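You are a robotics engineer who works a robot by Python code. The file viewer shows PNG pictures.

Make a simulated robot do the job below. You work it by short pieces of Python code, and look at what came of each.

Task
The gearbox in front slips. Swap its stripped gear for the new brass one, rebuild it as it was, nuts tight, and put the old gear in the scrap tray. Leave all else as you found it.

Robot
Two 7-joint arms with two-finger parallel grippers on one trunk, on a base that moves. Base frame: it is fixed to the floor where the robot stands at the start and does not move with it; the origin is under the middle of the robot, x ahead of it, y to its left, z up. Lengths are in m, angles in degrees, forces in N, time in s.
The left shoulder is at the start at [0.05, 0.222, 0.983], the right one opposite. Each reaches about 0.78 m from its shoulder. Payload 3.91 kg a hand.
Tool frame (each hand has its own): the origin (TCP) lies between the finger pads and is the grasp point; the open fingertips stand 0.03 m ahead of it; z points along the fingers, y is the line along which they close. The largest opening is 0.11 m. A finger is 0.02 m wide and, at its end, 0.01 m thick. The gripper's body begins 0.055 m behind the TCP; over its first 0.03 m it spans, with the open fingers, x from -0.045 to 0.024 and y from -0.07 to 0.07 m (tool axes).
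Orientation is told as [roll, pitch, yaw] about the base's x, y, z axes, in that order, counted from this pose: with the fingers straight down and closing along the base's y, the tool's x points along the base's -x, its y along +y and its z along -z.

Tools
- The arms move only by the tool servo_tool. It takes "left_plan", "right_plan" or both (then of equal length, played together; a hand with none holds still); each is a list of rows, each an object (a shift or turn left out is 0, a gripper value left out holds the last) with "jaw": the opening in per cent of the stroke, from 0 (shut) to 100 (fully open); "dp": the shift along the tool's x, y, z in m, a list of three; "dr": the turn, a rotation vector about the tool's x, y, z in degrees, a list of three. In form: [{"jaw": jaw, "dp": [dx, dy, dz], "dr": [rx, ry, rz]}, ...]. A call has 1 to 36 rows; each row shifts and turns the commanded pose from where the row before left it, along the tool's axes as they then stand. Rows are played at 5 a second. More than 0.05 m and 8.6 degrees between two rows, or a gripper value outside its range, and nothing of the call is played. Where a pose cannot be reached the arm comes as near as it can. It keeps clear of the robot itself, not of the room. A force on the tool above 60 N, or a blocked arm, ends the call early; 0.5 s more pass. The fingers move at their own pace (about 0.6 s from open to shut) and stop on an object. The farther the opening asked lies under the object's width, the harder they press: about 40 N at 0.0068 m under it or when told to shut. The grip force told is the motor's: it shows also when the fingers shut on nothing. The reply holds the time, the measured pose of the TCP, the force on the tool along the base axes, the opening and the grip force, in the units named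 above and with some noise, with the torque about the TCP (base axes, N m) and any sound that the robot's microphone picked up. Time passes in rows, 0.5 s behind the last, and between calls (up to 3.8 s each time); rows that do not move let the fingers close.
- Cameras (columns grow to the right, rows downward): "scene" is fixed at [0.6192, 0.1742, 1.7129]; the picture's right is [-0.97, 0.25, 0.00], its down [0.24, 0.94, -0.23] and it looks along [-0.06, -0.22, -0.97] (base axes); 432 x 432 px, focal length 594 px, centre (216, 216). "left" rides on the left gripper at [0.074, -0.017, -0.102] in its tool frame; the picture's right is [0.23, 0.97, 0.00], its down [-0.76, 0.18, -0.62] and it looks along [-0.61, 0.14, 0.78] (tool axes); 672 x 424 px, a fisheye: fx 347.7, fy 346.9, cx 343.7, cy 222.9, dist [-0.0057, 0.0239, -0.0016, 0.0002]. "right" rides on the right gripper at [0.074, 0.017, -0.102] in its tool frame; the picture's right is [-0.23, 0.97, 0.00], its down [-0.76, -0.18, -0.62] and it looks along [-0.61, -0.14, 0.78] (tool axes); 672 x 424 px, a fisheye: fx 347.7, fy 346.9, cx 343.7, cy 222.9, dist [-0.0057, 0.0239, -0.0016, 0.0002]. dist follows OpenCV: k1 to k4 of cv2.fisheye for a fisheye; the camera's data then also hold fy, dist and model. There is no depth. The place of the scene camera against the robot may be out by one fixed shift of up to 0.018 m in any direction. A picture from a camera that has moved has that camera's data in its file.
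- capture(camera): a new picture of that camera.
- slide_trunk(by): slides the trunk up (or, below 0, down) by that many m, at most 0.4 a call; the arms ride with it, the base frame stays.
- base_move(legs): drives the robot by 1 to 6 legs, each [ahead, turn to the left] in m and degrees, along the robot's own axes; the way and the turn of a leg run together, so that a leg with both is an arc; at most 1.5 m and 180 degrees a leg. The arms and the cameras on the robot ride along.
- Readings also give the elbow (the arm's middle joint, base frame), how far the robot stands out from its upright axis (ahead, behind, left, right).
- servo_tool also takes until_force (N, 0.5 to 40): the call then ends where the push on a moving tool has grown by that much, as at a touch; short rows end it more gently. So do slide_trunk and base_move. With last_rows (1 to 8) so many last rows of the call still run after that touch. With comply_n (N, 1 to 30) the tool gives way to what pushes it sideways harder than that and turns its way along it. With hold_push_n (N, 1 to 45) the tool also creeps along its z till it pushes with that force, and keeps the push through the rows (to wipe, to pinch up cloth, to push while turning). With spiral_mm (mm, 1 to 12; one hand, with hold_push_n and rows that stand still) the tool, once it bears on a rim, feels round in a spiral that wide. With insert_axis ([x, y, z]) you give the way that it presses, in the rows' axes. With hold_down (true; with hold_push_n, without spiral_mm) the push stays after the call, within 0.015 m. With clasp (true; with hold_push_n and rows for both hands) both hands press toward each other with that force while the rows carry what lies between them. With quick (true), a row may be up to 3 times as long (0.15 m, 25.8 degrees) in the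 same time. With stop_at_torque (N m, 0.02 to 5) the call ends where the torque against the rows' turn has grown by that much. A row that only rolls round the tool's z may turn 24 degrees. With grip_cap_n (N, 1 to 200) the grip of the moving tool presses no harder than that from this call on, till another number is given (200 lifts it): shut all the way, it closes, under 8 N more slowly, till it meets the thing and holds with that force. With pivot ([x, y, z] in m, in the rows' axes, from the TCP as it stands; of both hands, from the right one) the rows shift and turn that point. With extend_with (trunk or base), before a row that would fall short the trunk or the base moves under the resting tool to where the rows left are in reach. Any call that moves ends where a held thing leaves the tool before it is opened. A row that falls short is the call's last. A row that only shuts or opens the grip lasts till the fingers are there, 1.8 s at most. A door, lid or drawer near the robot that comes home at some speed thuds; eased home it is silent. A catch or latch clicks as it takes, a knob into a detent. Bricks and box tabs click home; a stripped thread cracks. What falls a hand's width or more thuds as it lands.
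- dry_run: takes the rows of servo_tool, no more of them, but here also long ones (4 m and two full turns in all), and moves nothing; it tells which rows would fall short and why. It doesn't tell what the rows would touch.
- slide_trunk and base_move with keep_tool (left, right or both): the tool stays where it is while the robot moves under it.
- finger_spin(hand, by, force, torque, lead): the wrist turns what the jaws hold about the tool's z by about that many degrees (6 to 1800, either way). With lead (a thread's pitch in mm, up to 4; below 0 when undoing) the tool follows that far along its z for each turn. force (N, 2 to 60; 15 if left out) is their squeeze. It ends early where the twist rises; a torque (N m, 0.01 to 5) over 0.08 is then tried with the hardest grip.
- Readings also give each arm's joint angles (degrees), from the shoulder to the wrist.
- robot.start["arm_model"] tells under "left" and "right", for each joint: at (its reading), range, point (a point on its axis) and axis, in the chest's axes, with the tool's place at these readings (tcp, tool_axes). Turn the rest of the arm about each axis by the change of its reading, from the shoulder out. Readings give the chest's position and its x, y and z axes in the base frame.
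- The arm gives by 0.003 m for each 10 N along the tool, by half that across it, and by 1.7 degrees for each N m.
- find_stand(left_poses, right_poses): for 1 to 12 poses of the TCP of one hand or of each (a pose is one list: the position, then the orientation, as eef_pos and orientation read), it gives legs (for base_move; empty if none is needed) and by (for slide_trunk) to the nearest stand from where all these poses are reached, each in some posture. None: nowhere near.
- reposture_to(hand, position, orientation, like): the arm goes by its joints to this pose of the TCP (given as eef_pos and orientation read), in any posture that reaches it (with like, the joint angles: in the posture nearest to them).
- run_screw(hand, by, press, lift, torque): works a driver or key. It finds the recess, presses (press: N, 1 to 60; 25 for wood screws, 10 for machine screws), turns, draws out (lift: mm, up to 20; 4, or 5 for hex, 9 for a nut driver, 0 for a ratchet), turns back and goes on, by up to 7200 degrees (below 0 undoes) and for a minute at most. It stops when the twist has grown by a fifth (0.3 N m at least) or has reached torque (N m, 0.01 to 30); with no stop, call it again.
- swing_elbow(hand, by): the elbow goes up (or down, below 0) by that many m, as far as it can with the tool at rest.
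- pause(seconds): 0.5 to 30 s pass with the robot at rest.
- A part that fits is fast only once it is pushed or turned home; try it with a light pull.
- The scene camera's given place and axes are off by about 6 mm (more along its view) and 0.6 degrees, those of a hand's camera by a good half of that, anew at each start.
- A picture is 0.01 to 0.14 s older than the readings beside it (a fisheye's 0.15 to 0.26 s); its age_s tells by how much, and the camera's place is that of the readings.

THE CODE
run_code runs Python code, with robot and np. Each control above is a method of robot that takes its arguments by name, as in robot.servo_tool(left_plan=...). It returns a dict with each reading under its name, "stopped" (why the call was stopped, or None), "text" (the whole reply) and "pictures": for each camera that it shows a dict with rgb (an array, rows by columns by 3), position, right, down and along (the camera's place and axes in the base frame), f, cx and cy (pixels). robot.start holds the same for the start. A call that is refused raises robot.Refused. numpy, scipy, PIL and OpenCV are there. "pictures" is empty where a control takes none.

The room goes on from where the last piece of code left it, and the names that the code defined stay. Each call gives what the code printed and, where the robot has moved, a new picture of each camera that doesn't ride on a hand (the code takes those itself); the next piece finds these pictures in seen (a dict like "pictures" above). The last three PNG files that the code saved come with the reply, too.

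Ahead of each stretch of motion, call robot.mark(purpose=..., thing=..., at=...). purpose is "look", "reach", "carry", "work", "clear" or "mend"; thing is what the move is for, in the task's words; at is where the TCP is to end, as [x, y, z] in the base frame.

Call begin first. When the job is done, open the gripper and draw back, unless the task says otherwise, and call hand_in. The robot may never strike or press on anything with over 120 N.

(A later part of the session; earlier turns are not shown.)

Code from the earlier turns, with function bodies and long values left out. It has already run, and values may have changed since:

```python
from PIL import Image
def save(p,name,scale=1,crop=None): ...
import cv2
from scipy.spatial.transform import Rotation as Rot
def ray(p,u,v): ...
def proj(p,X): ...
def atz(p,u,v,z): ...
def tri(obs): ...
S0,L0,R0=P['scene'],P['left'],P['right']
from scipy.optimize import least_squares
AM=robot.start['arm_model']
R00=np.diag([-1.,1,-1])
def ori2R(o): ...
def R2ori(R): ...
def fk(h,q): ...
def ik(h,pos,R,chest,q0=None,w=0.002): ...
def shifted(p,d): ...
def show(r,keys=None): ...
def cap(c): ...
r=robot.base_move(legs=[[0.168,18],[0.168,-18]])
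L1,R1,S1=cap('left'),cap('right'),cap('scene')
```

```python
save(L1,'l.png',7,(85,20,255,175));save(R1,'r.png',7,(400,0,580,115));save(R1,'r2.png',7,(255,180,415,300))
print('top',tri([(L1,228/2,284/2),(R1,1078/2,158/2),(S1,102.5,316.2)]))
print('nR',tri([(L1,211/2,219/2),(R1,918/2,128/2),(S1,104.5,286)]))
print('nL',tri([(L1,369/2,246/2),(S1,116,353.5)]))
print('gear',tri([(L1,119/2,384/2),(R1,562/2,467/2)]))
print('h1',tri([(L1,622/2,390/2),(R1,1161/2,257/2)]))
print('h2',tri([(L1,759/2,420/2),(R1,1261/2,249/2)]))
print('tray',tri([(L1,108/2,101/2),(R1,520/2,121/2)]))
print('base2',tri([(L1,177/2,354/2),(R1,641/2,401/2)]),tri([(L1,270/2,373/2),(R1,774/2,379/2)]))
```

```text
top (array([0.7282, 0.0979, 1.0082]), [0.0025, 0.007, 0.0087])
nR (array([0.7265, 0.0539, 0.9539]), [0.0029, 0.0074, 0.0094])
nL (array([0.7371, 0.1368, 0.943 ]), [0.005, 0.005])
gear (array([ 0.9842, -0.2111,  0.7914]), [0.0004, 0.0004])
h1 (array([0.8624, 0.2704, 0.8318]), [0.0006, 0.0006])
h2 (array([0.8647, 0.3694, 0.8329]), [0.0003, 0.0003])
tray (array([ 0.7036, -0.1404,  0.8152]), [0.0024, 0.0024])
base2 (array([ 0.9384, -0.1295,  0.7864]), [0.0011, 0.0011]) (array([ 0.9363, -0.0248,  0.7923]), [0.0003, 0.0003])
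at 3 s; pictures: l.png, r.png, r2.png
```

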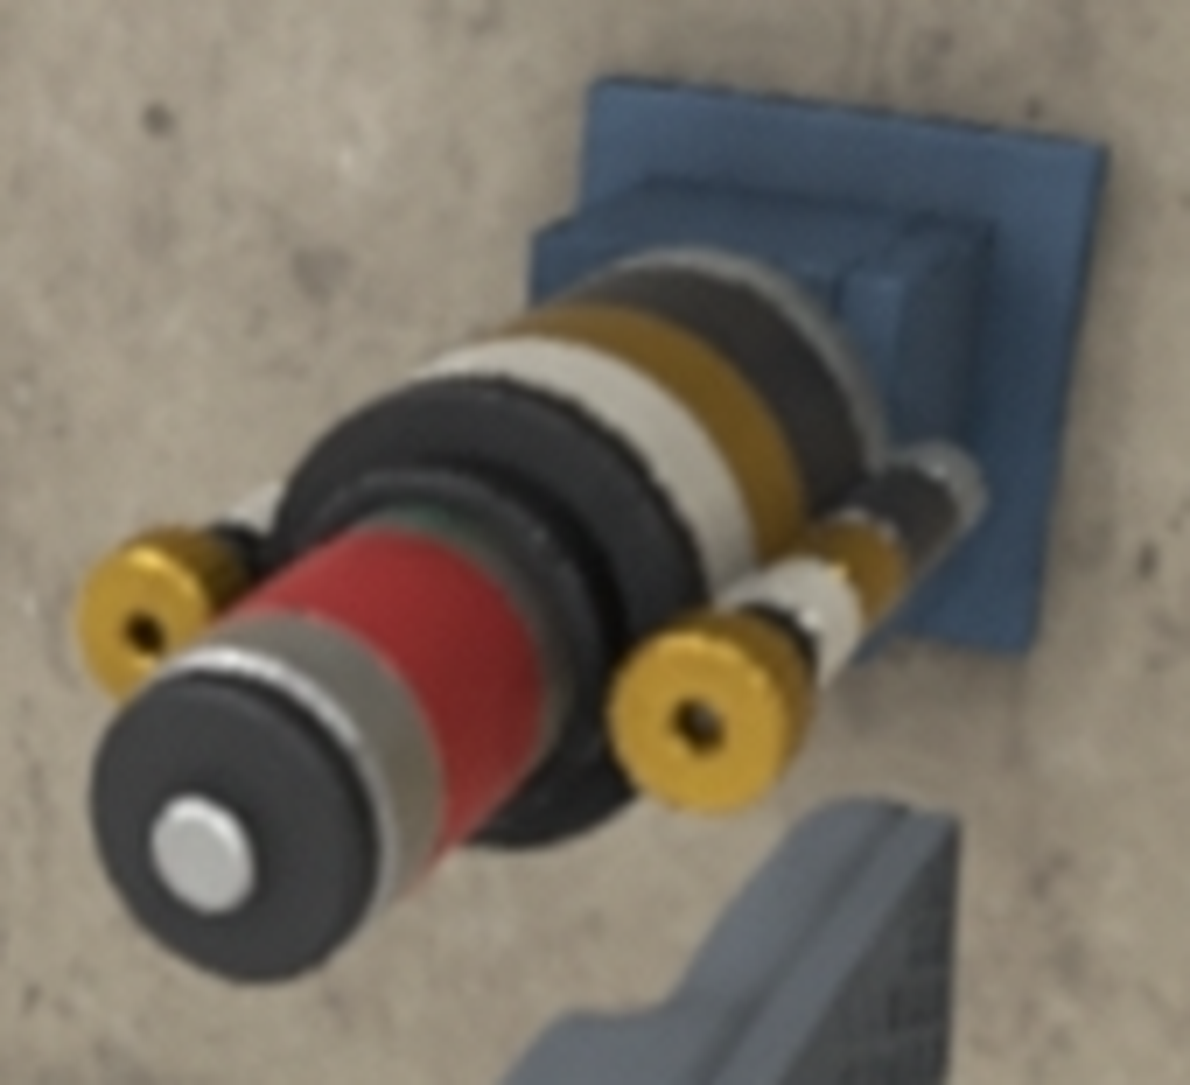

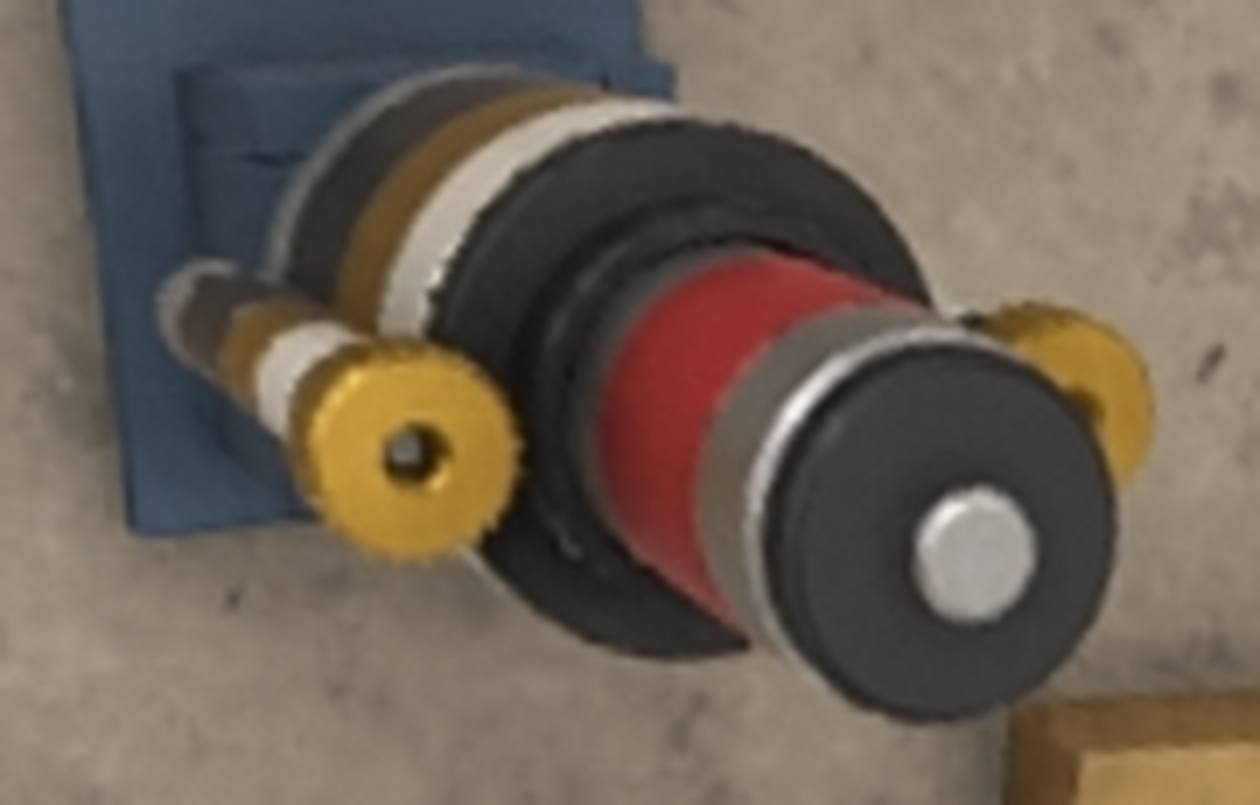

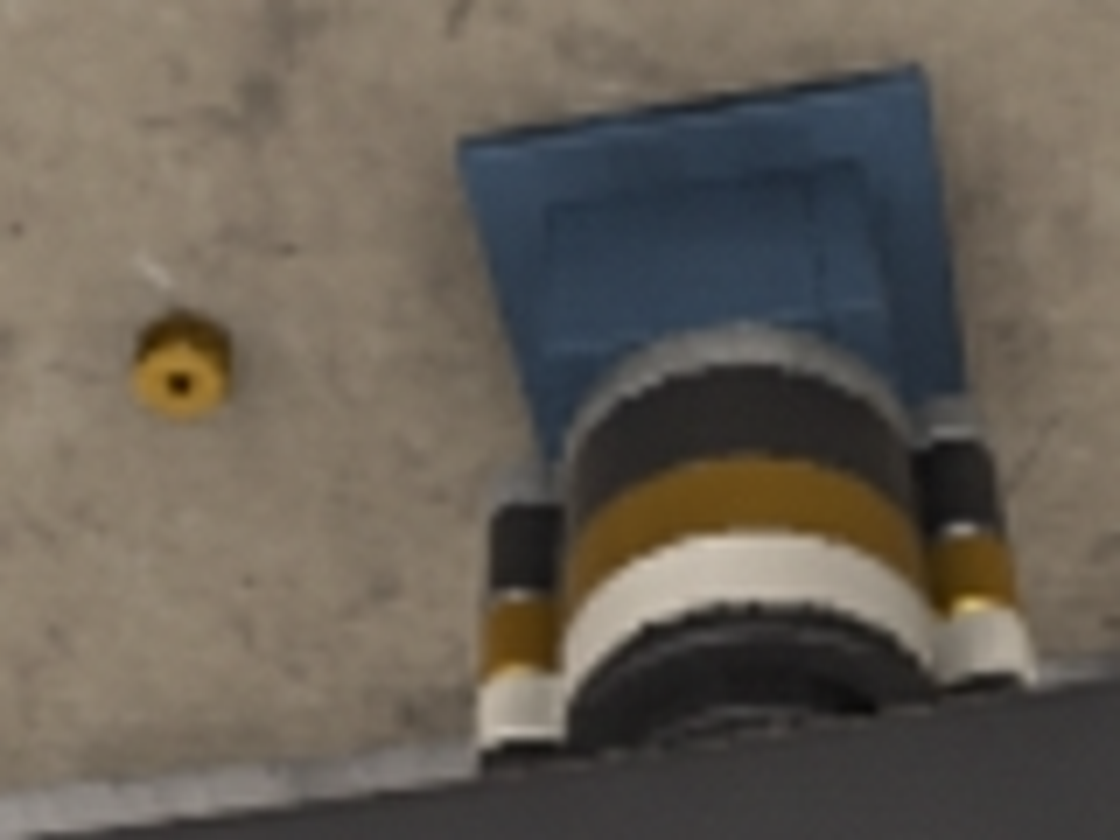

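```python
l=lambda u,v:(L1,85+u/7-.5,20+v/7-.5)
rr=lambda u,v:(R1,400+u/7-.5,v/7-.5)
print('shaft',tri([l(202,856),rr(976,555)]))
print('nR',tri([l(147,632),rr(417,456)]))
print('nL',tri([l(700,720),rr(1078,408)]))
print('cap',tri([l(236,828),rr(945,535)]))
print('plate corner',tri([(L1,85+1108/7-.5,20+147/7-.5),(L0,389/1.5,365/1.5)]))
from PIL import ImageDraw
def overlay(p,curves,name,crop,scale,cols=None):
    im=Image.fromarray(np.asarray(p['rgb']).astype('uint8')).crop(crop)
    im=im.resize((int(im.width*scale),int(im.height*scale)),Image.BICUBIC); d=ImageDraw.Draw(im)
    C=['#00ff00','#00ffff','#ff00ff','#ffffff','#ff8000','#4080ff']
    for i,c in enumerate(curves):
        uv=(proj(p,np.atleast_2d(c))+.5-np.array(crop[:2]))*scale
        for a in uv: d.ellipse([a[0]-1.2,a[1]-1.2,a[0]+1.2,a[1]+1.2],fill=(cols or C)[i%len(cols or C)])
    if name: im.save(name)
    return im
def circ(c,r,n=60):
    t=np.linspace(0,2*np.pi,n,endpoint=False); return np.c_[c[0]+r*np.cos(t),c[1]+r*np.sin(t),np.full(n,c[2])]
```

```text
shaft (array([0.7221, 0.0981, 1.0111]), [0.002, 0.002])
nR (array([0.7208, 0.054 , 0.9572]), [0.0023, 0.0023])
nL (array([0.7217, 0.1408, 0.9605]), [0.0021, 0.0021])
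cap (array([0.7221, 0.0983, 1.0038]), [0.002, 0.002])
plate corner (array([0.6779, 0.1458, 0.7989]), [0.0002, 0.0002])
at 3 s; pictures: none, as the robot has not moved
```

```python
for i in range(5):
    r=robot.capture(camera='right'); p=r['pictures']['right']
    print(p['position'],p['along'],p['right'],r.get('right_eef_pos'),r.get('right_orientation'),r.get('time_s'))
print(r['text'], r.keys())
r=robot.dry_run(right_plan=[{'dp':[0,0,0.0]}]); print(r['text'])
```

```text
[ 0.6437 -0.0242  1.2317] [ 0.6065 -0.1407 -0.7825] [ 0.2248  0.9744 -0.001 ] None None None
[ 0.6437 -0.0242  1.2317] [ 0.6065 -0.1407 -0.7825] [ 0.2248  0.9744 -0.001 ] None None None
[ 0.6437 -0.0242  1.2317] [ 0.6065 -0.1407 -0.7825] [ 0.2248  0.9744 -0.001 ] None None None
[ 0.6437 -0.0242  1.2317] [ 0.6065 -0.1407 -0.7825] [ 0.2248  0.9744 -0.001 ] None None None
[ 0.6437 -0.0242  1.2317] [ 0.6065 -0.1407 -0.7825] [ 0.2248  0.9744 -0.001 ] None None None
taken dict_keys(['stopped', 'text', 'taken', 'pictures'])
every row is in reach
at 3 s; pictures: scene
```

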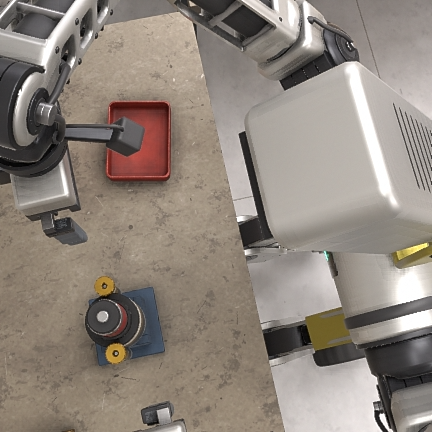

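```python
def Rc(p): 
    M=np.c_[p['right'],p['down'],p['along']]; U,_,V=np.linalg.svd(M); return U@V
DEL={'left':np.zeros(6),'right':np.zeros(6),'scene':np.zeros(6)}
def cor(p,d=None):
    d=DEL[p['cam']] if d is None else d
    q=dict(p); M=Rc(p); q['position']=p['position']+M@d[:3]; M=M@Rot.from_rotvec(d[3:]).as_matrix()
    q['right'],q['down'],q['along']=M.T; return q
for p in (L0,L1):p['cam']='left'
for p in (R0,R1):p['cam']='right'
for p in (S0,S1):p['cam']='scene'
def cap(c,n=4):
    ps=[robot.capture(camera=c)['pictures'][c] for i in range(n)]
    p=dict(ps[-1]); p['cam']=c; p['rgb']=np.mean([q['rgb'] for q in ps],0).round().astype('uint8'); p['sd']=float(np.std(ps[0]['rgb'].astype(float)-ps[-1]['rgb'])); return p
t=cap('right'); print('noise between captures',t['sd'])
def ortho(p,z,x0,x1,y0,y1,res):
    xs=np.arange(x1,x0,-res); ys=np.arange(y1,y0,-res)
    X,Y=np.meshgrid(xs,ys,indexing='ij'); Pp=np.stack([X,Y,np.full_like(X,z)],-1)
    uv=proj(p,Pp).astype('float32')
    return cv2.remap(np.asarray(p['rgb']).astype('uint8'),uv[...,0],uv[...,1],cv2.INTER_CUBIC,borderValue=0),Pp,uv
ims=[ortho(cor(p),0.783,0.5,1.15,-0.45,0.7,0.002)[0] for p in (L0,R0,L1,R1,S0)]
ims.append(ims[0]*0)
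Image.fromarray(np.vstack([np.hstack(ims[0:2]),np.hstack(ims[2:4]),np.hstack(ims[4:6])])).save('o.png')
def toolcam(p,d=None):
    # camera in the tool frame, from the start readings (orientation ~0)
    s=-1 if p['cam']=='left' else 1
    q=dict(p); q['position']=np.array([0.074,0.017*s,-0.102])
    q['right']=np.array([-0.2275*s,0.9738,0]); q['down']=np.array([-0.7617,-0.1779*s,-0.623]); q['along']=np.array([-0.6067,-0.1417*s,0.7822])
    return cor(q,d)
def fingers(g):
    cs=[]
    for s in (1,-1):
        t=np.linspace(0,1,15)[:,None]
        for x in (.01,-.01):
            for y in (g/2,g/2+.01):
                cs.append(np.array([x,s*y,.03])*(1-t)+t*np.array([x,s*y,-.04]))
        cs.append(np.array([-.01,s*g/2,.03])*(1-t)+t*np.array([.01,s*g/2,.03]))
    return [np.vstack(cs)]
overlay(toolcam(R1),fingers(.11),'r.png',(90,100,650,330),2.5)
overlay(toolcam(L1),fingers(.11),'l.png',(50,110,610,340),2.5);
```

```text
noise between captures 3.0215335984534977
at 3 s; pictures: o.png, r.png, l.png
```

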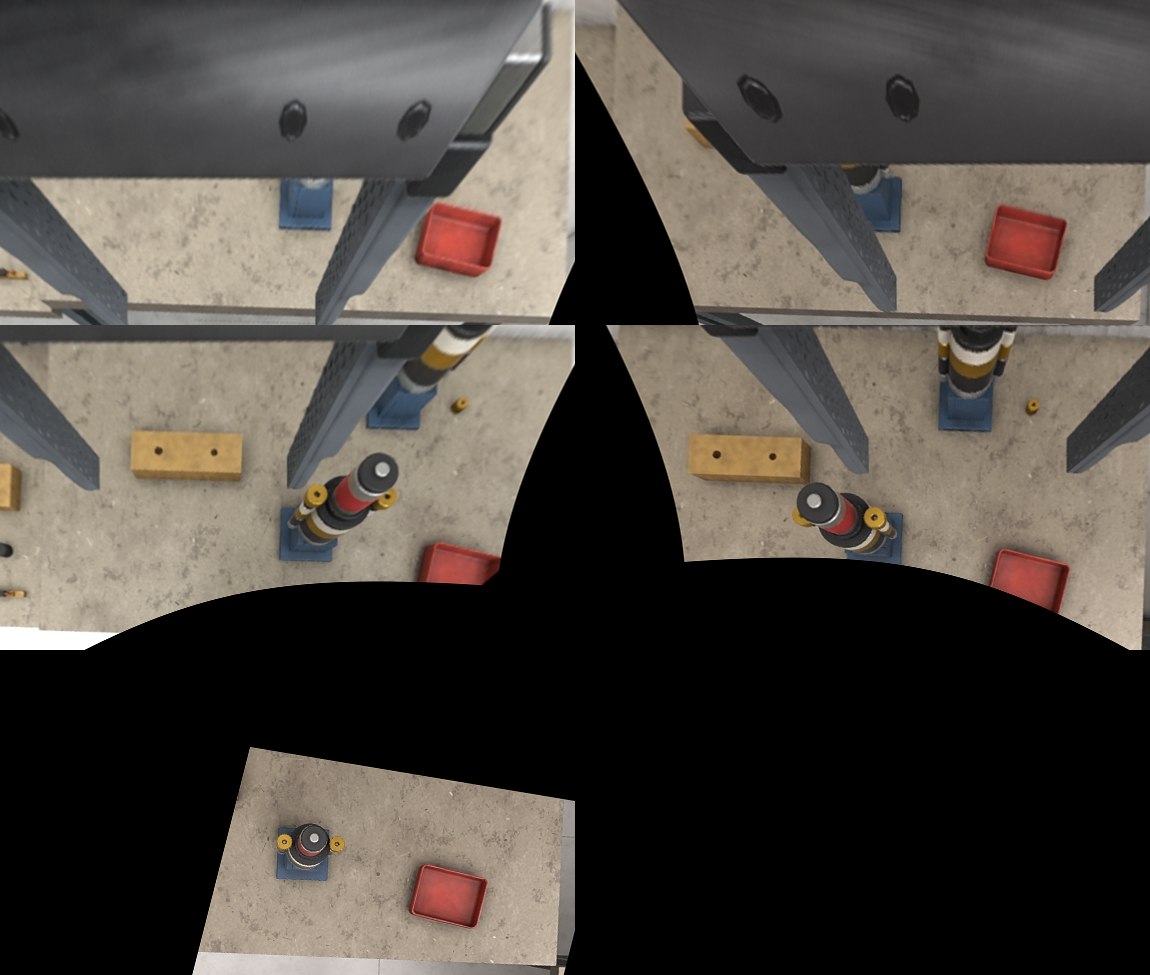

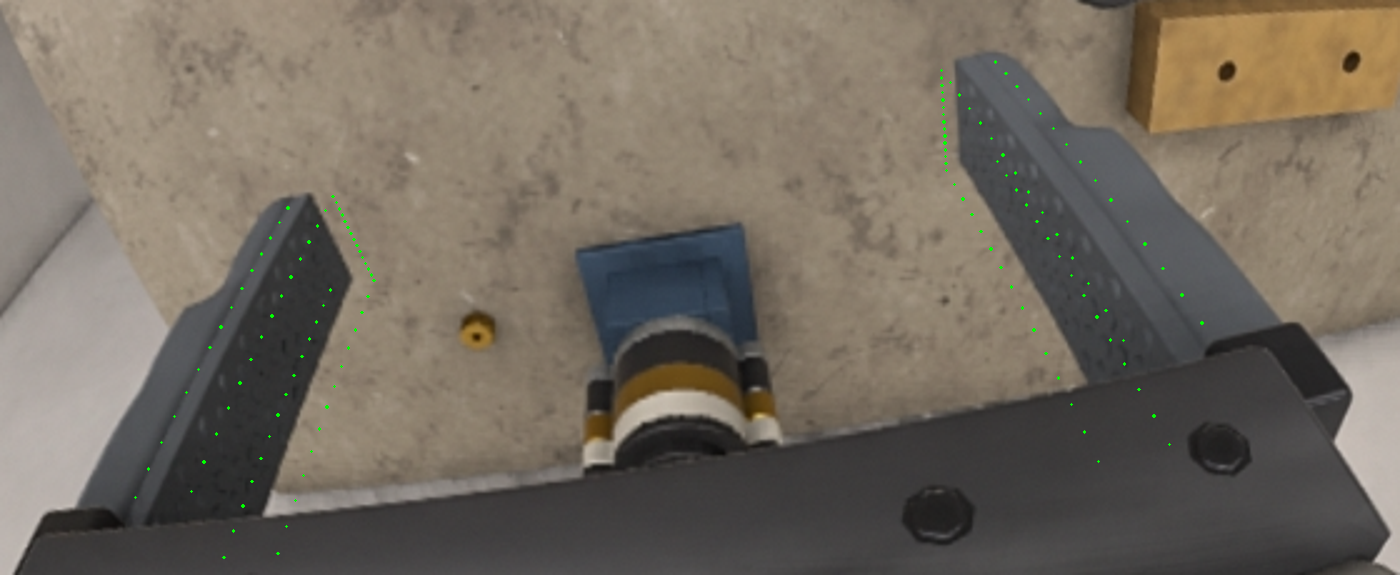

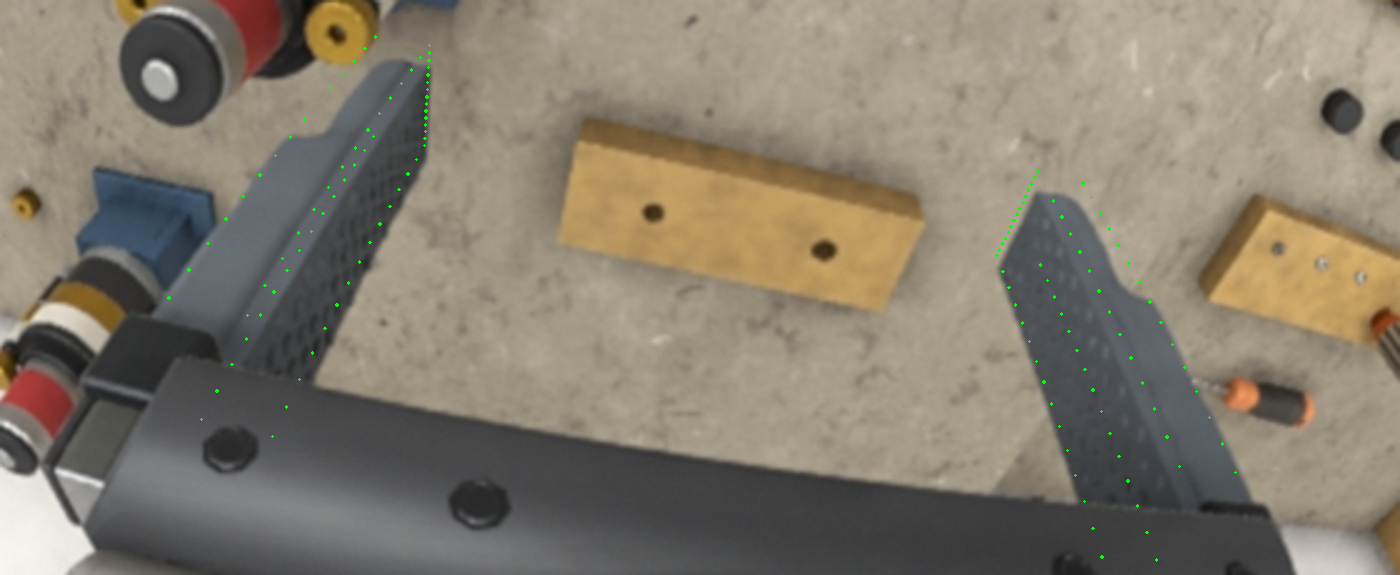

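```python
R1=cap('right',8);L1=cap('left',8)
def zoom(p,c,w=30,s=10,grid=True,gain=1.0):
    x0,y0=int(c[0]-w),int(c[1]-w)
    a=np.clip(np.asarray(p['rgb']).astype(float)*gain,0,255).astype('uint8')
    im=Image.fromarray(a).crop((x0,y0,x0+2*w,y0+2*w)).resize((2*w*s,2*w*s),Image.BICUBIC); d=ImageDraw.Draw(im)
    if grid:
        for k in range(2*w):
            if (x0+k)%10==0: d.line([(k+.5)*s,0,(k+.5)*s,8],fill='#00ff00'); d.text(((k+.5)*s+2,8),str(x0+k),fill='#00ff00')
            if (y0+k)%10==0: d.line([0,(k+.5)*s,8,(k+.5)*s],fill='#00ff00'); d.text((10,(k+.5)*s-4),str(y0+k),fill='#00ff00')
        for i in range(2*w):
            for j in range(2*w):
                if (x0+i)%10==0 and (y0+j)%10==0: d.ellipse([(i+.5)*s-1,(j+.5)*s-1,(i+.5)*s+1,(j+.5)*s+1],fill='#00ff00')
    return im
def tile(ims,name,cols=2):
    w=max(i.width for i in ims);h=max(i.height for i in ims);n=(len(ims)+cols-1)//cols
    T=Image.new('RGB',(w*cols,h*n))
    for k,i in enumerate(ims): T.paste(i,((k%cols)*w,(k//cols)*h))
    T.save(name)
tile([zoom(R1,(215,195),gain=1.3),zoom(R1,(485,145),gain=1.3),zoom(L1,(210,155),gain=1.2),zoom(L1,(465,205),gain=1.2)],'a.png')
tile([zoom(R1,c,20,8,gain=2) for c in [(115,341),(187,339),(465,305),(578,278)]]+[zoom(L1,c,20,8,gain=2) for c in [(141,289),(241,311),(479,339),(547,341)]],'b.png',4)
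```

```text
at 3 s; pictures: a.png, b.png
```

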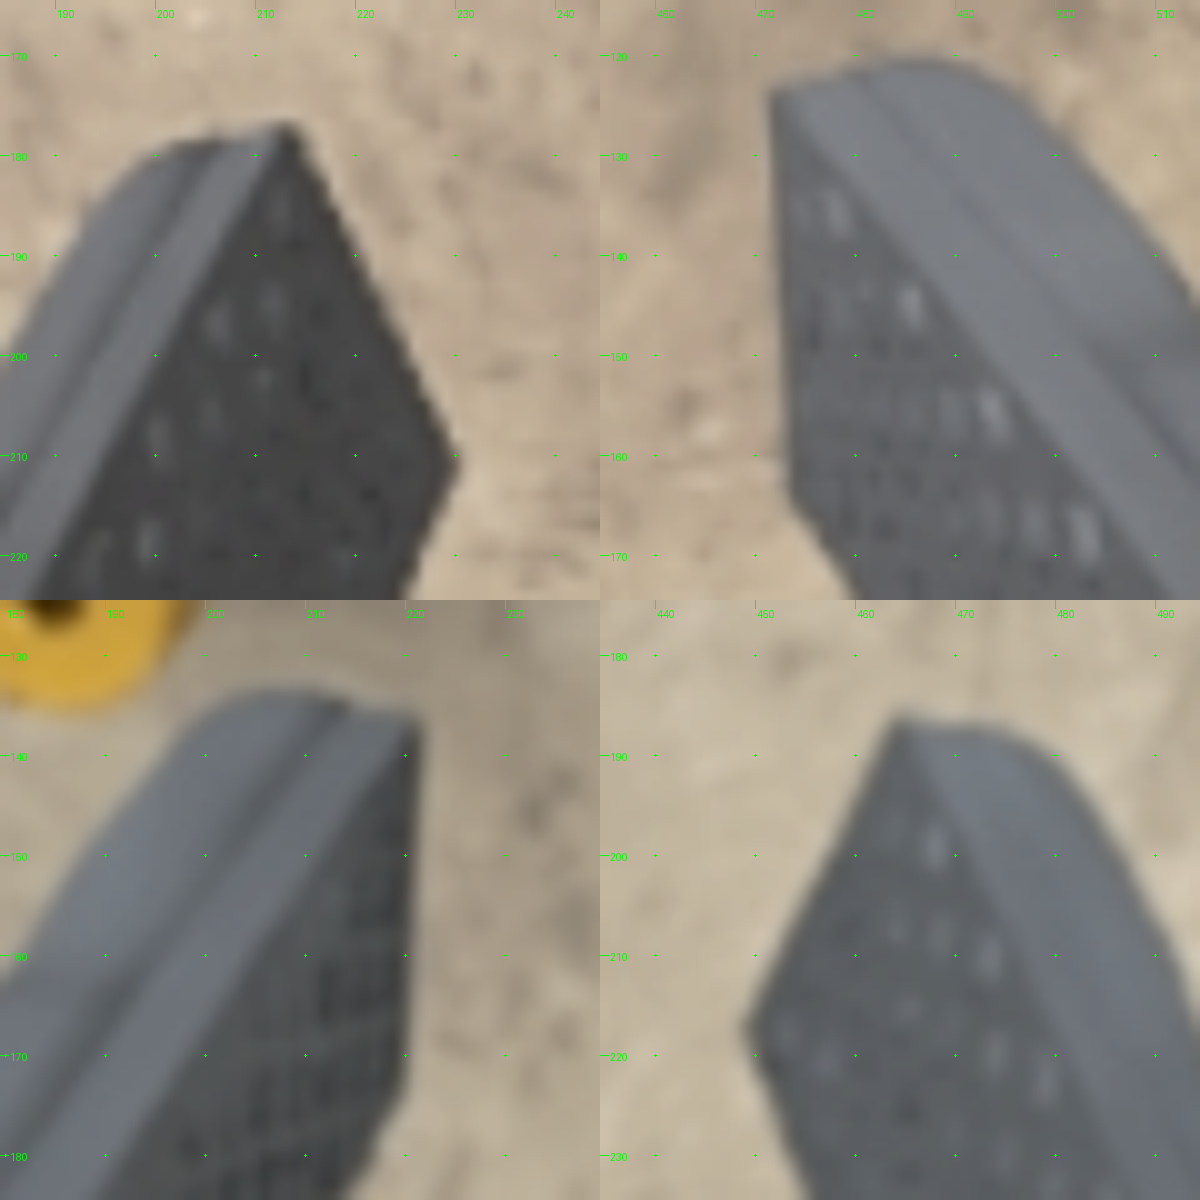

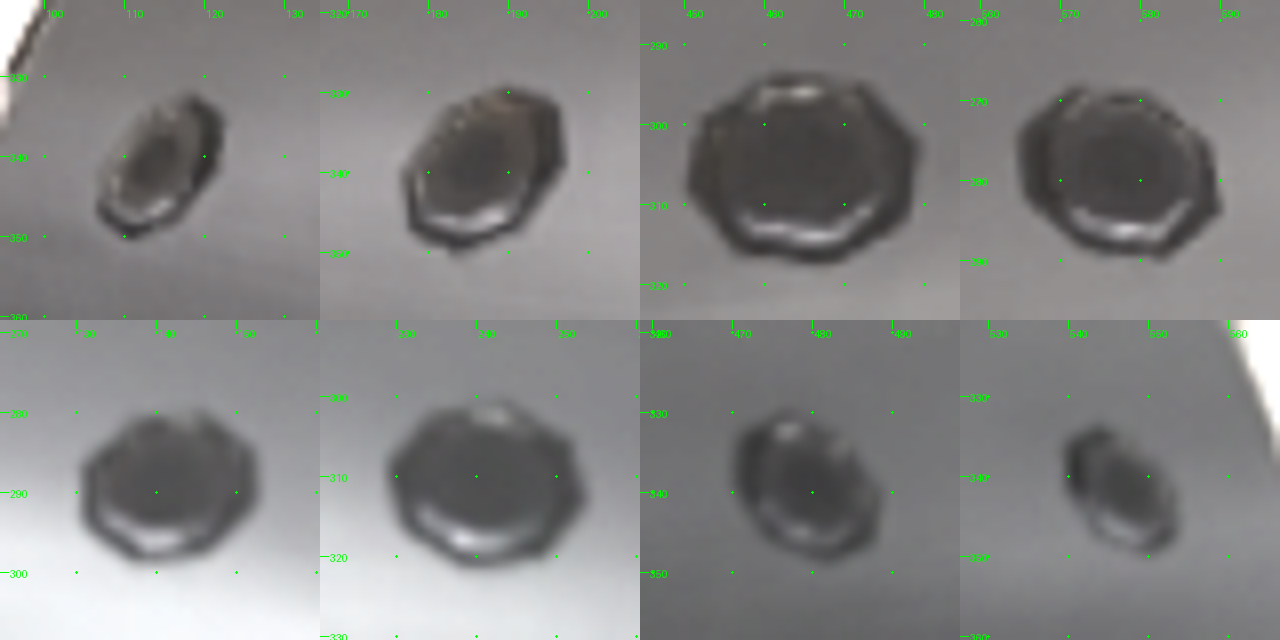

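```python
FC={'right':[(1,-1,213.7,176.3),(-1,-1,230.6,211.0),(1,1,471.2,123.3),(-1,1,473.3,164.3)],
    'left':[(1,-1,221.8,136.0),(-1,-1,220.0,174.0),(1,1,464.0,185.7),(-1,1,448.6,217.2)]}
SC={'right':[(114.3,341.0),(186.8,339.6),(464.8,305.3),(577.4,279.0)],'left':[(141.5,289.3),(241.2,311.0),(479.3,339.3),(546.4,341.7)]}
def rays(p,uv):
    uv=np.atleast_2d(uv).astype(float)
    if p.get('model')=='fisheye':
        x=(uv[:,0]-p['cx'])/p['f']; y=(uv[:,1]-p['cy'])/p['fy']; td=np.hypot(x,y); k=p['dist']; t=td.copy()
        for i in range(6):
            t-= (t*(1+k[0]*t**2+k[1]*t**4+k[2]*t**6+k[3]*t**8)-td)/(1+3*k[0]*t**2+5*k[1]*t**4+7*k[2]*t**6+9*k[3]*t**8)
        s=np.sin(t)/np.maximum(td,1e-9); c=np.c_[x*s,y*s,np.cos(t)]
    else:
        c=np.c_[(uv[:,0]-p['cx'])/p['f'],(uv[:,1]-p['cy'])/p['f'],np.ones(len(uv))]; c/=np.linalg.norm(c,axis=1)[:,None]
    return c
def onplane(p,c,z):
    d=c@np.c_[p['right'],p['down'],p['along']].T
    return p['position']+d*((z-p['position'][2])/d[:,2])[:,None]
ZT=0.783
def tablemask(p):
    a=cv2.GaussianBlur(np.asarray(p['rgb']).astype('float32'),(0,0),1.5); s=a.sum(2)+1
    rb=(a[...,0]-a[...,2])/s; rg=(a[...,0]-a[...,1])/s
    m=(rb>0.025)&(rb<0.105)&(rg<0.06)&(s>220)
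    m=cv2.morphologyEx(m.astype('uint8'),cv2.MORPH_CLOSE,np.ones((4,4),'uint8'))
    m[:3]=0;m[-3:]=0;m[:,:3]=0;m[:,-3:]=0
    return cv2.erode(m,np.ones((7,7),'uint8'))
BOX=(0.545,1.12,-0.40,0.62);RES=0.00125
def prep(p):
    o,Pp,uv=ortho(cor(p),ZT,*BOX,RES)
    m=cv2.remap(tablemask(p),uv[...,0],uv[...,1],cv2.INTER_NEAREST,borderValue=0)
    g=o.astype('float32').mean(2); g=cv2.GaussianBlur(g,(0,0),1.0)-cv2.GaussianBlur(g,(0,0),6)
    return g,m,uv
def match(pa,pb,A=None,B=None,sr=16,h=16,step=24):
    ga,ma,ua=A or prep(pa); gb,mb,ub=B or prep(pb); out=[]
    for i in range(h+sr,ga.shape[0]-h-sr-1,step):
        for j in range(h+sr,ga.shape[1]-h-sr-1,step):
            if ma[i-h:i+h+1,j-h:j+h+1].mean()<.99 or mb[i-h:i+h+1,j-h:j+h+1].mean()<.99: continue
            c=cv2.matchTemplate(gb[i-h-sr:i+h+sr+1,j-h-sr:j+h+sr+1],ga[i-h:i+h+1,j-h:j+h+1],cv2.TM_CCOEFF_NORMED)
            y,x=np.unravel_index(c.argmax(),c.shape)
            if c.max()<.65 or min(x,y)==0 or max(x,y)==2*sr: continue
            dx=.5*(c[y,x-1]-c[y,x+1])/(c[y,x-1]-2*c[y,x]+c[y,x+1]); dy=.5*(c[y-1,x]-c[y+1,x])/(c[y-1,x]-2*c[y,x]+c[y+1,x])
            q=cv2.getRectSubPix(np.ascontiguousarray(ub[...,0]),(1,1),(float(j+x-sr+dx),float(i+y-sr+dy)))[0,0],cv2.getRectSubPix(np.ascontiguousarray(ub[...,1]),(1,1),(float(j+x-sr+dx),float(i+y-sr+dy)))[0,0]
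            out.append([*ua[i,j],*q])
    return np.array(out)
PICS=[L0,R0,L1,R1,S0]
def allmatch(pics,sr=16):
    PR=[prep(p) for p in pics]; M=[]
    for a in range(len(pics)):
        for b in range(a+1,len(pics)):
            m=match(pics[a],pics[b],PR[a],PR[b],sr)
            if len(m)>2: M.append((a,b,rays(pics[a],m[:,:2]),rays(pics[b],m[:,2:])))
    print([(a,b,len(c)) for a,b,c,d in M]); return M
def solve(pics,M,sp=0.0003,sa=0.0005):
    global ZT
    n=len(pics)
    def unpack(x): return {'left':x[0:6],'right':x[6:12],'scene':x[12:18]},x[18],x[19:21],x[21:25],x[25:].reshape(n,6)
    def f(x,v=False):
        D,z,(w,zt),(sx,sz,sa_,sb),E=unpack(x); r=[]
        cp=[cor(p,D[p['cam']]+E[i]) for i,p in enumerate(pics)]
        for a,b,ca,cb in M: r.append(((onplane(cp[a],ca,z)-onplane(cp[b],cb,z))[:,:2]/0.0006).ravel())
        rt=np.concatenate(r); r=[np.sign(rt)*np.sqrt(2*(np.sqrt(1+rt**2)-1))]; rf=[]
        for h,p in (('left',L1),('right',R1)):
            t=toolcam(p,D[h])
            for sx_,sy,u,vv in FC[h]: rf.append((proj(t,[sx_*w,sy*.055,zt])-[u,vv])/.5)
            for y,uv in zip((-sa_,-sb,sb,sa_),SC[h]): rf.append((proj(t,[sx,y,sz])-uv)/.7)
        r+=rf
        for h in ('left','right'): r.append(D[h]/[.003,.003,.005,.006,.006,.006])
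        r.append(D['scene']/[.012,.012,.015,.01,.01,.01]); r.append([(w-.01)/.001,(zt-.03)/.001]); r.append((E/([sp]*3+[sa]*3)).ravel())
        if v: print('table rms',np.sqrt(np.mean(rt**2))*.6,'med',np.median(abs(rt))*.6,'fingers',np.round(np.concatenate(rf),1))
        return np.concatenate(r)
    x0=np.r_[DEL['left'],DEL['right'],DEL['scene'],ZT,.01,.03,.024,-.06,.05,.025,np.zeros(6*n)]
    s=least_squares(f,x0,x_scale=0.001); f(s.x,True)
    D,z,a,b,E=unpack(s.x); DEL.update(D); ZT=z
    sd=np.sqrt(np.diag(np.linalg.inv(s.jac.T@s.jac)))
    for k in D: print(k,(D[k][:3]*1000).round(1),np.degrees(D[k][3:]).round(2))
    print('ZT',z,'finger',a,'screws',b,'sd',(sd[:19]*1000).round(1)); print((E*1000).round(1))
    return E
M=allmatch(PICS);solve(PICS,M)
M=allmatch(PICS,6);solve(PICS,M);
```

```text
[(0, 1, 46), (0, 2, 53), (0, 3, 13), (0, 4, 38), (1, 2, 49), (1, 3, 40), (1, 4, 50), (2, 3, 96), (2, 4, 41), (3, 4, 56)]
table rms 0.21895394904111246 med 0.11790730601855816 fingers [ 0.8  0.2  0.9 -0.1  0.7  0.2 -0.1  1.   0.2 -0.9 -0.4 -0.7 -1.4  0.1
 -1.   0.1  0.8 -0.1  0.7 -0.5  1.7 -0.5  0.5 -0.5 -0.8  0.2 -1.1 -0.2
 -0.2  0.7  0.2  0.4]
left [ 0.2 -3.2 -1.3] [-0.1  -0.14 -0.06]
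right [-0.1  0.5  9.1] [ 0.16  0.36 -0.06]
scene [ 9.3 -2.4  0.1] [ 0.39  0.33 -0.5 ]
ZT 0.7984509373571667 finger [0.00960028 0.02958206] screws [ 0.02310179 -0.06333506  0.04508188  0.02472627] sd [0.1 0.6 0.8 0.7 0.6 0.6 0.1 0.6 0.8 0.7 0.6 0.6 2.  1.4 1.2 1.5 2.2 1.
 1. ]
[[ 0.7  0.1  0.1  0.1  0.5 -0.7]
 [ 0.   0.3  0.4 -0.2 -1.1  0.8]
 [-0.1  0.2 -1.  -0.  -0.6  0.4]
 [-0.4 -0.5  0.6  0.   0.8 -1.1]
 [ 0.  -0.   0.   0.   0.  -0. ]]
[(0, 1, 48), (0, 2, 49), (0, 3, 30), (0, 4, 42), (1, 2, 46), (1, 3, 36), (1, 4, 46), (2, 3, 84), (2, 4, 37), (3, 4, 74)]
table rms 0.18398973075162306 med 0.08896496182525526 fingers [ 0.8  0.3  1.  -0.1  0.7  0.2 -0.2  0.9  0.3 -0.9 -0.4 -0.7 -1.4  0.1
 -1.1  0.   0.7 -0.1  0.7 -0.5  1.7 -0.5  0.5 -0.6 -0.8  0.3 -1.1 -0.1
 -0.2  0.7  0.3  0.4]
left [ 0.2 -3.2 -1.3] [-0.11 -0.14 -0.06]
right [-0.1  0.5  9.1] [ 0.14  0.36 -0.05]
scene [ 7.8 -2.  -0.2] [ 0.42  0.42 -0.51]
ZT 0.7985786041558454 finger [0.00960162 0.02957892] screws [ 0.02311385 -0.06332747  0.04509127  0.02473095] sd [0.1 0.6 0.8 0.7 0.6 0.6 0.1 0.6 0.8 0.7 0.6 0.6 1.7 1.2 1.2 1.3 2.  0.9
 1. ]
[[ 0.7  0.1 -0.   0.1  0.4 -0.7]
 [-0.   0.3  0.5 -0.2 -1.1  0.8]
 [-0.1  0.2 -1.  -0.1 -0.5  0.4]
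 [-0.3 -0.5  0.7  0.1  0.7 -1. ]
 [ 0.  -0.  -0.   0.   0.  -0. ]]
at 3 s; pictures: none, as the robot has not moved
```

```python
E=solve(PICS,M,0.0005,0.001)
def fix(p,e): 
    q=cor(p,DEL[p['cam']]+e); return q
cL1,cR1,cS0=fix(L1,E[2]),fix(R1,E[3]),fix(S0,E[4])
l=lambda u,v:(cL1,85+u/7-.5,20+v/7-.5)
rr=lambda u,v:(cR1,400+u/7-.5,v/7-.5)
s=lambda u,v:(cS0,60+u/8-.5,260+v/8-.5)
print('shaft',tri([l(202,856),rr(976,555),s(341,452)]))
print('nR',tri([l(147,632),rr(417,456),s(354,208)]))
print('nL',tri([l(700,720),rr(1078,408),s(448,748)]))
print('cap',tri([l(236,828),rr(945,535)]))
print('gear',tri([(cL1,119/2-.5,384/2-.5),(cR1,255+181/7-.5,180+383/7-.5)]))
print('h1',tri([(cL1,622/2-.5,390/2-.5),(cR1,1161/2-.5,257/2-.5)]))
print('h2',tri([(cL1,759/2-.5,420/2-.5),(cR1,1261/2-.5,249/2-.5)]))
print('tray',tri([(cL1,108/2,101/2),(cR1,520/2,121/2)]))
```

```text
table rms 0.17580837951440714 med 0.08463653552243101 fingers [ 0.5  0.2  0.7 -0.1  0.7  0.  -0.1  0.8  0.  -0.7 -0.3 -0.5 -0.9  0.2
 -0.5  0.   0.6  0.1  0.6 -0.4  1.2 -0.4  0.1 -0.5 -0.5  0.3 -0.7 -0.1
 -0.2  0.5 -0.1  0.2]
left [ 0.1 -3.2 -1.2] [-0.11 -0.11 -0.03]
right [-0.2  0.5  9. ] [ 0.15  0.4  -0.04]
scene [ 7.6 -2.6 -0.1] [ 0.38  0.43 -0.51]
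ZT 0.7985687904034572 finger [0.00960154 0.02957737] screws [ 0.02308184 -0.06332156  0.0451209   0.02474756] sd [0.2 0.6 0.8 0.9 0.9 0.9 0.1 0.6 0.8 0.9 0.8 0.9 1.8 1.4 1.3 1.7 2.2 1.4
 1.1]
[[ 0.8  0.2 -0.2  0.2  0.1 -1.1]
 [ 0.1  0.3  0.7 -0.2 -1.5  0.6]
 [-0.1  0.3 -1.3 -0.1 -0.7  0.2]
 [-0.5 -0.6  0.9 -0.1  0.6 -1. ]
 [ 0.  -0.  -0.   0.1  0.1 -0.1]]
shaft (array([0.7227, 0.0943, 1.0088]), [0.0001, 0.0004, 0.0005])
nR (array([0.7212, 0.0513, 0.9565]), [0.0003, 0.0004, 0.0002])
nL (array([0.723 , 0.1374, 0.957 ]), [0.0002, 0.0002, 0.0003])
cap (array([0.723 , 0.0945, 1.0014]), [0.0001, 0.0001])
gear (array([ 0.9691, -0.1993,  0.8082]), [0.0014, 0.0014])
h1 (array([0.8624, 0.2678, 0.8288]), [0.0001, 0.0001])
h2 (array([0.8656, 0.3681, 0.828 ]), [0.0001, 0.0001])
tray (array([ 0.7032, -0.1364,  0.8219]), [0.0019, 0.0019])
at 3 s; pictures: none, as the robot has not moved
```

```python
AX=np.array([0.7222,0.0944]);NR=np.array([0.7212,0.0513]);NL=np.array([0.723,0.1374])
def fitcirc(obs,c,r0,z0,free=False,fixr=None,fixz=None):
    def f(x):
        cc=x[2:4] if free else c
        rr_=fixr if fixr else x[0]; zz=fixz if fixz else x[1]
        return np.r_[[np.linalg.norm(atz(p,u,v,zz)[:2]-cc)-rr_ for p,u,v in obs],1e-6*(x-x0)]
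    x0=np.r_[r0,z0,c]; s_=least_squares(f,x0,x_scale=.001)
    return s_.x.round(4),(s_.fun[:len(obs)]*1000).round(1)
print('plate top',fitcirc([l(500,378),l(380,405),l(640,460),l(520,848),l(600,820),rr(690,120),rr(500,205),rr(690,660),rr(560,625),rr(880,225)],AX,.033,.935))
print('white/bronze',fitcirc([l(540,338),l(660,385),l(735,490),rr(560,115),rr(430,205),rr(385,300)],AX,.033,.91))
print('bronze/dark',fitcirc([l(600,305),l(720,360),l(790,460),rr(520,95),rr(400,170),rr(345,270)],AX,.033,.89))
print('dark/grey',fitcirc([l(680,267),l(790,310),l(860,420),rr(480,78),rr(350,145),rr(290,250)],AX,.033,.87))
print('cap',fitcirc([l(93,800),l(255,980),l(130,910),rr(1115,510),rr(940,720),rr(1070,660)],AX,.019,1.0))
print('red top',fitcirc([l(290,610),l(400,680),l(438,790),rr(860,308),rr(740,370),rr(697,480)],AX,.019,.98))
print('red bottom',fitcirc([l(390,528),l(500,585),l(545,690),rr(740,253),rr(640,320),rr(600,430)],AX,.019,.95))
print('nutL top',fitcirc([l(612,715),l(705,812),l(690,628),l(787,730)],NL,.013,.957,fixz=.957))
print('nutR top',fitcirc([rr(520,450),rr(420,562),rr(315,460),rr(410,355)],NR,.013,.957,fixz=.957))
cs=[circ([*AX,z],.0335) for z in (.936,.912,.892,.870)]+[circ([*n,z],.013,30) for n in (NR,NL) for z in (.957,.942)]
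overlay(cL1,cs,'l.png',(85,20,255,175),7);overlay(cR1,cs,'r.png',(400,0,580,115),7);
```

```text
plate top (array([0.0347, 0.9362, 0.7222, 0.0944]), array([ 0.5, -1.4,  0.9,  1. , -0.4, -0.8, -0.2,  1.5,  0.8, -1.7]))
white/bronze (array([0.0342, 0.9149, 0.7222, 0.0944]), array([ 0.3,  0.2, -0.5, -0.6,  0. ,  0.6]))
bronze/dark (array([0.0347, 0.8972, 0.7222, 0.0944]), array([ 0.2, -0.2, -0. , -0.4, -0.1,  0.6]))
dark/grey (array([0.0333, 0.8655, 0.7222, 0.0944]), array([-0.1, -0. , -0.2, -0.2, -0.3,  0.8]))
cap (array([0.0196, 1.0043, 0.7222, 0.0944]), array([-0.6, -0.1,  0.2, -0.6,  0.4,  0.7]))
red top (array([0.0202, 0.9852, 0.7222, 0.0944]), array([ 0.2, -0.3, -0.5, -0.6,  0.5,  0.8]))
red bottom (array([0.0212, 0.9583, 0.7222, 0.0944]), array([-0.2, -0.1,  0.2,  0. , -0.2,  0.2]))
nutL top (array([0.0126, 0.957 , 0.723 , 0.1374]), array([-0.1,  0.3,  0.1, -0.3]))
nutR top (array([0.0123, 0.957 , 0.7212, 0.0513]), array([ 0. ,  0.7, -0.1, -0.6]))
at 3 s; pictures: l.png, r.png
```

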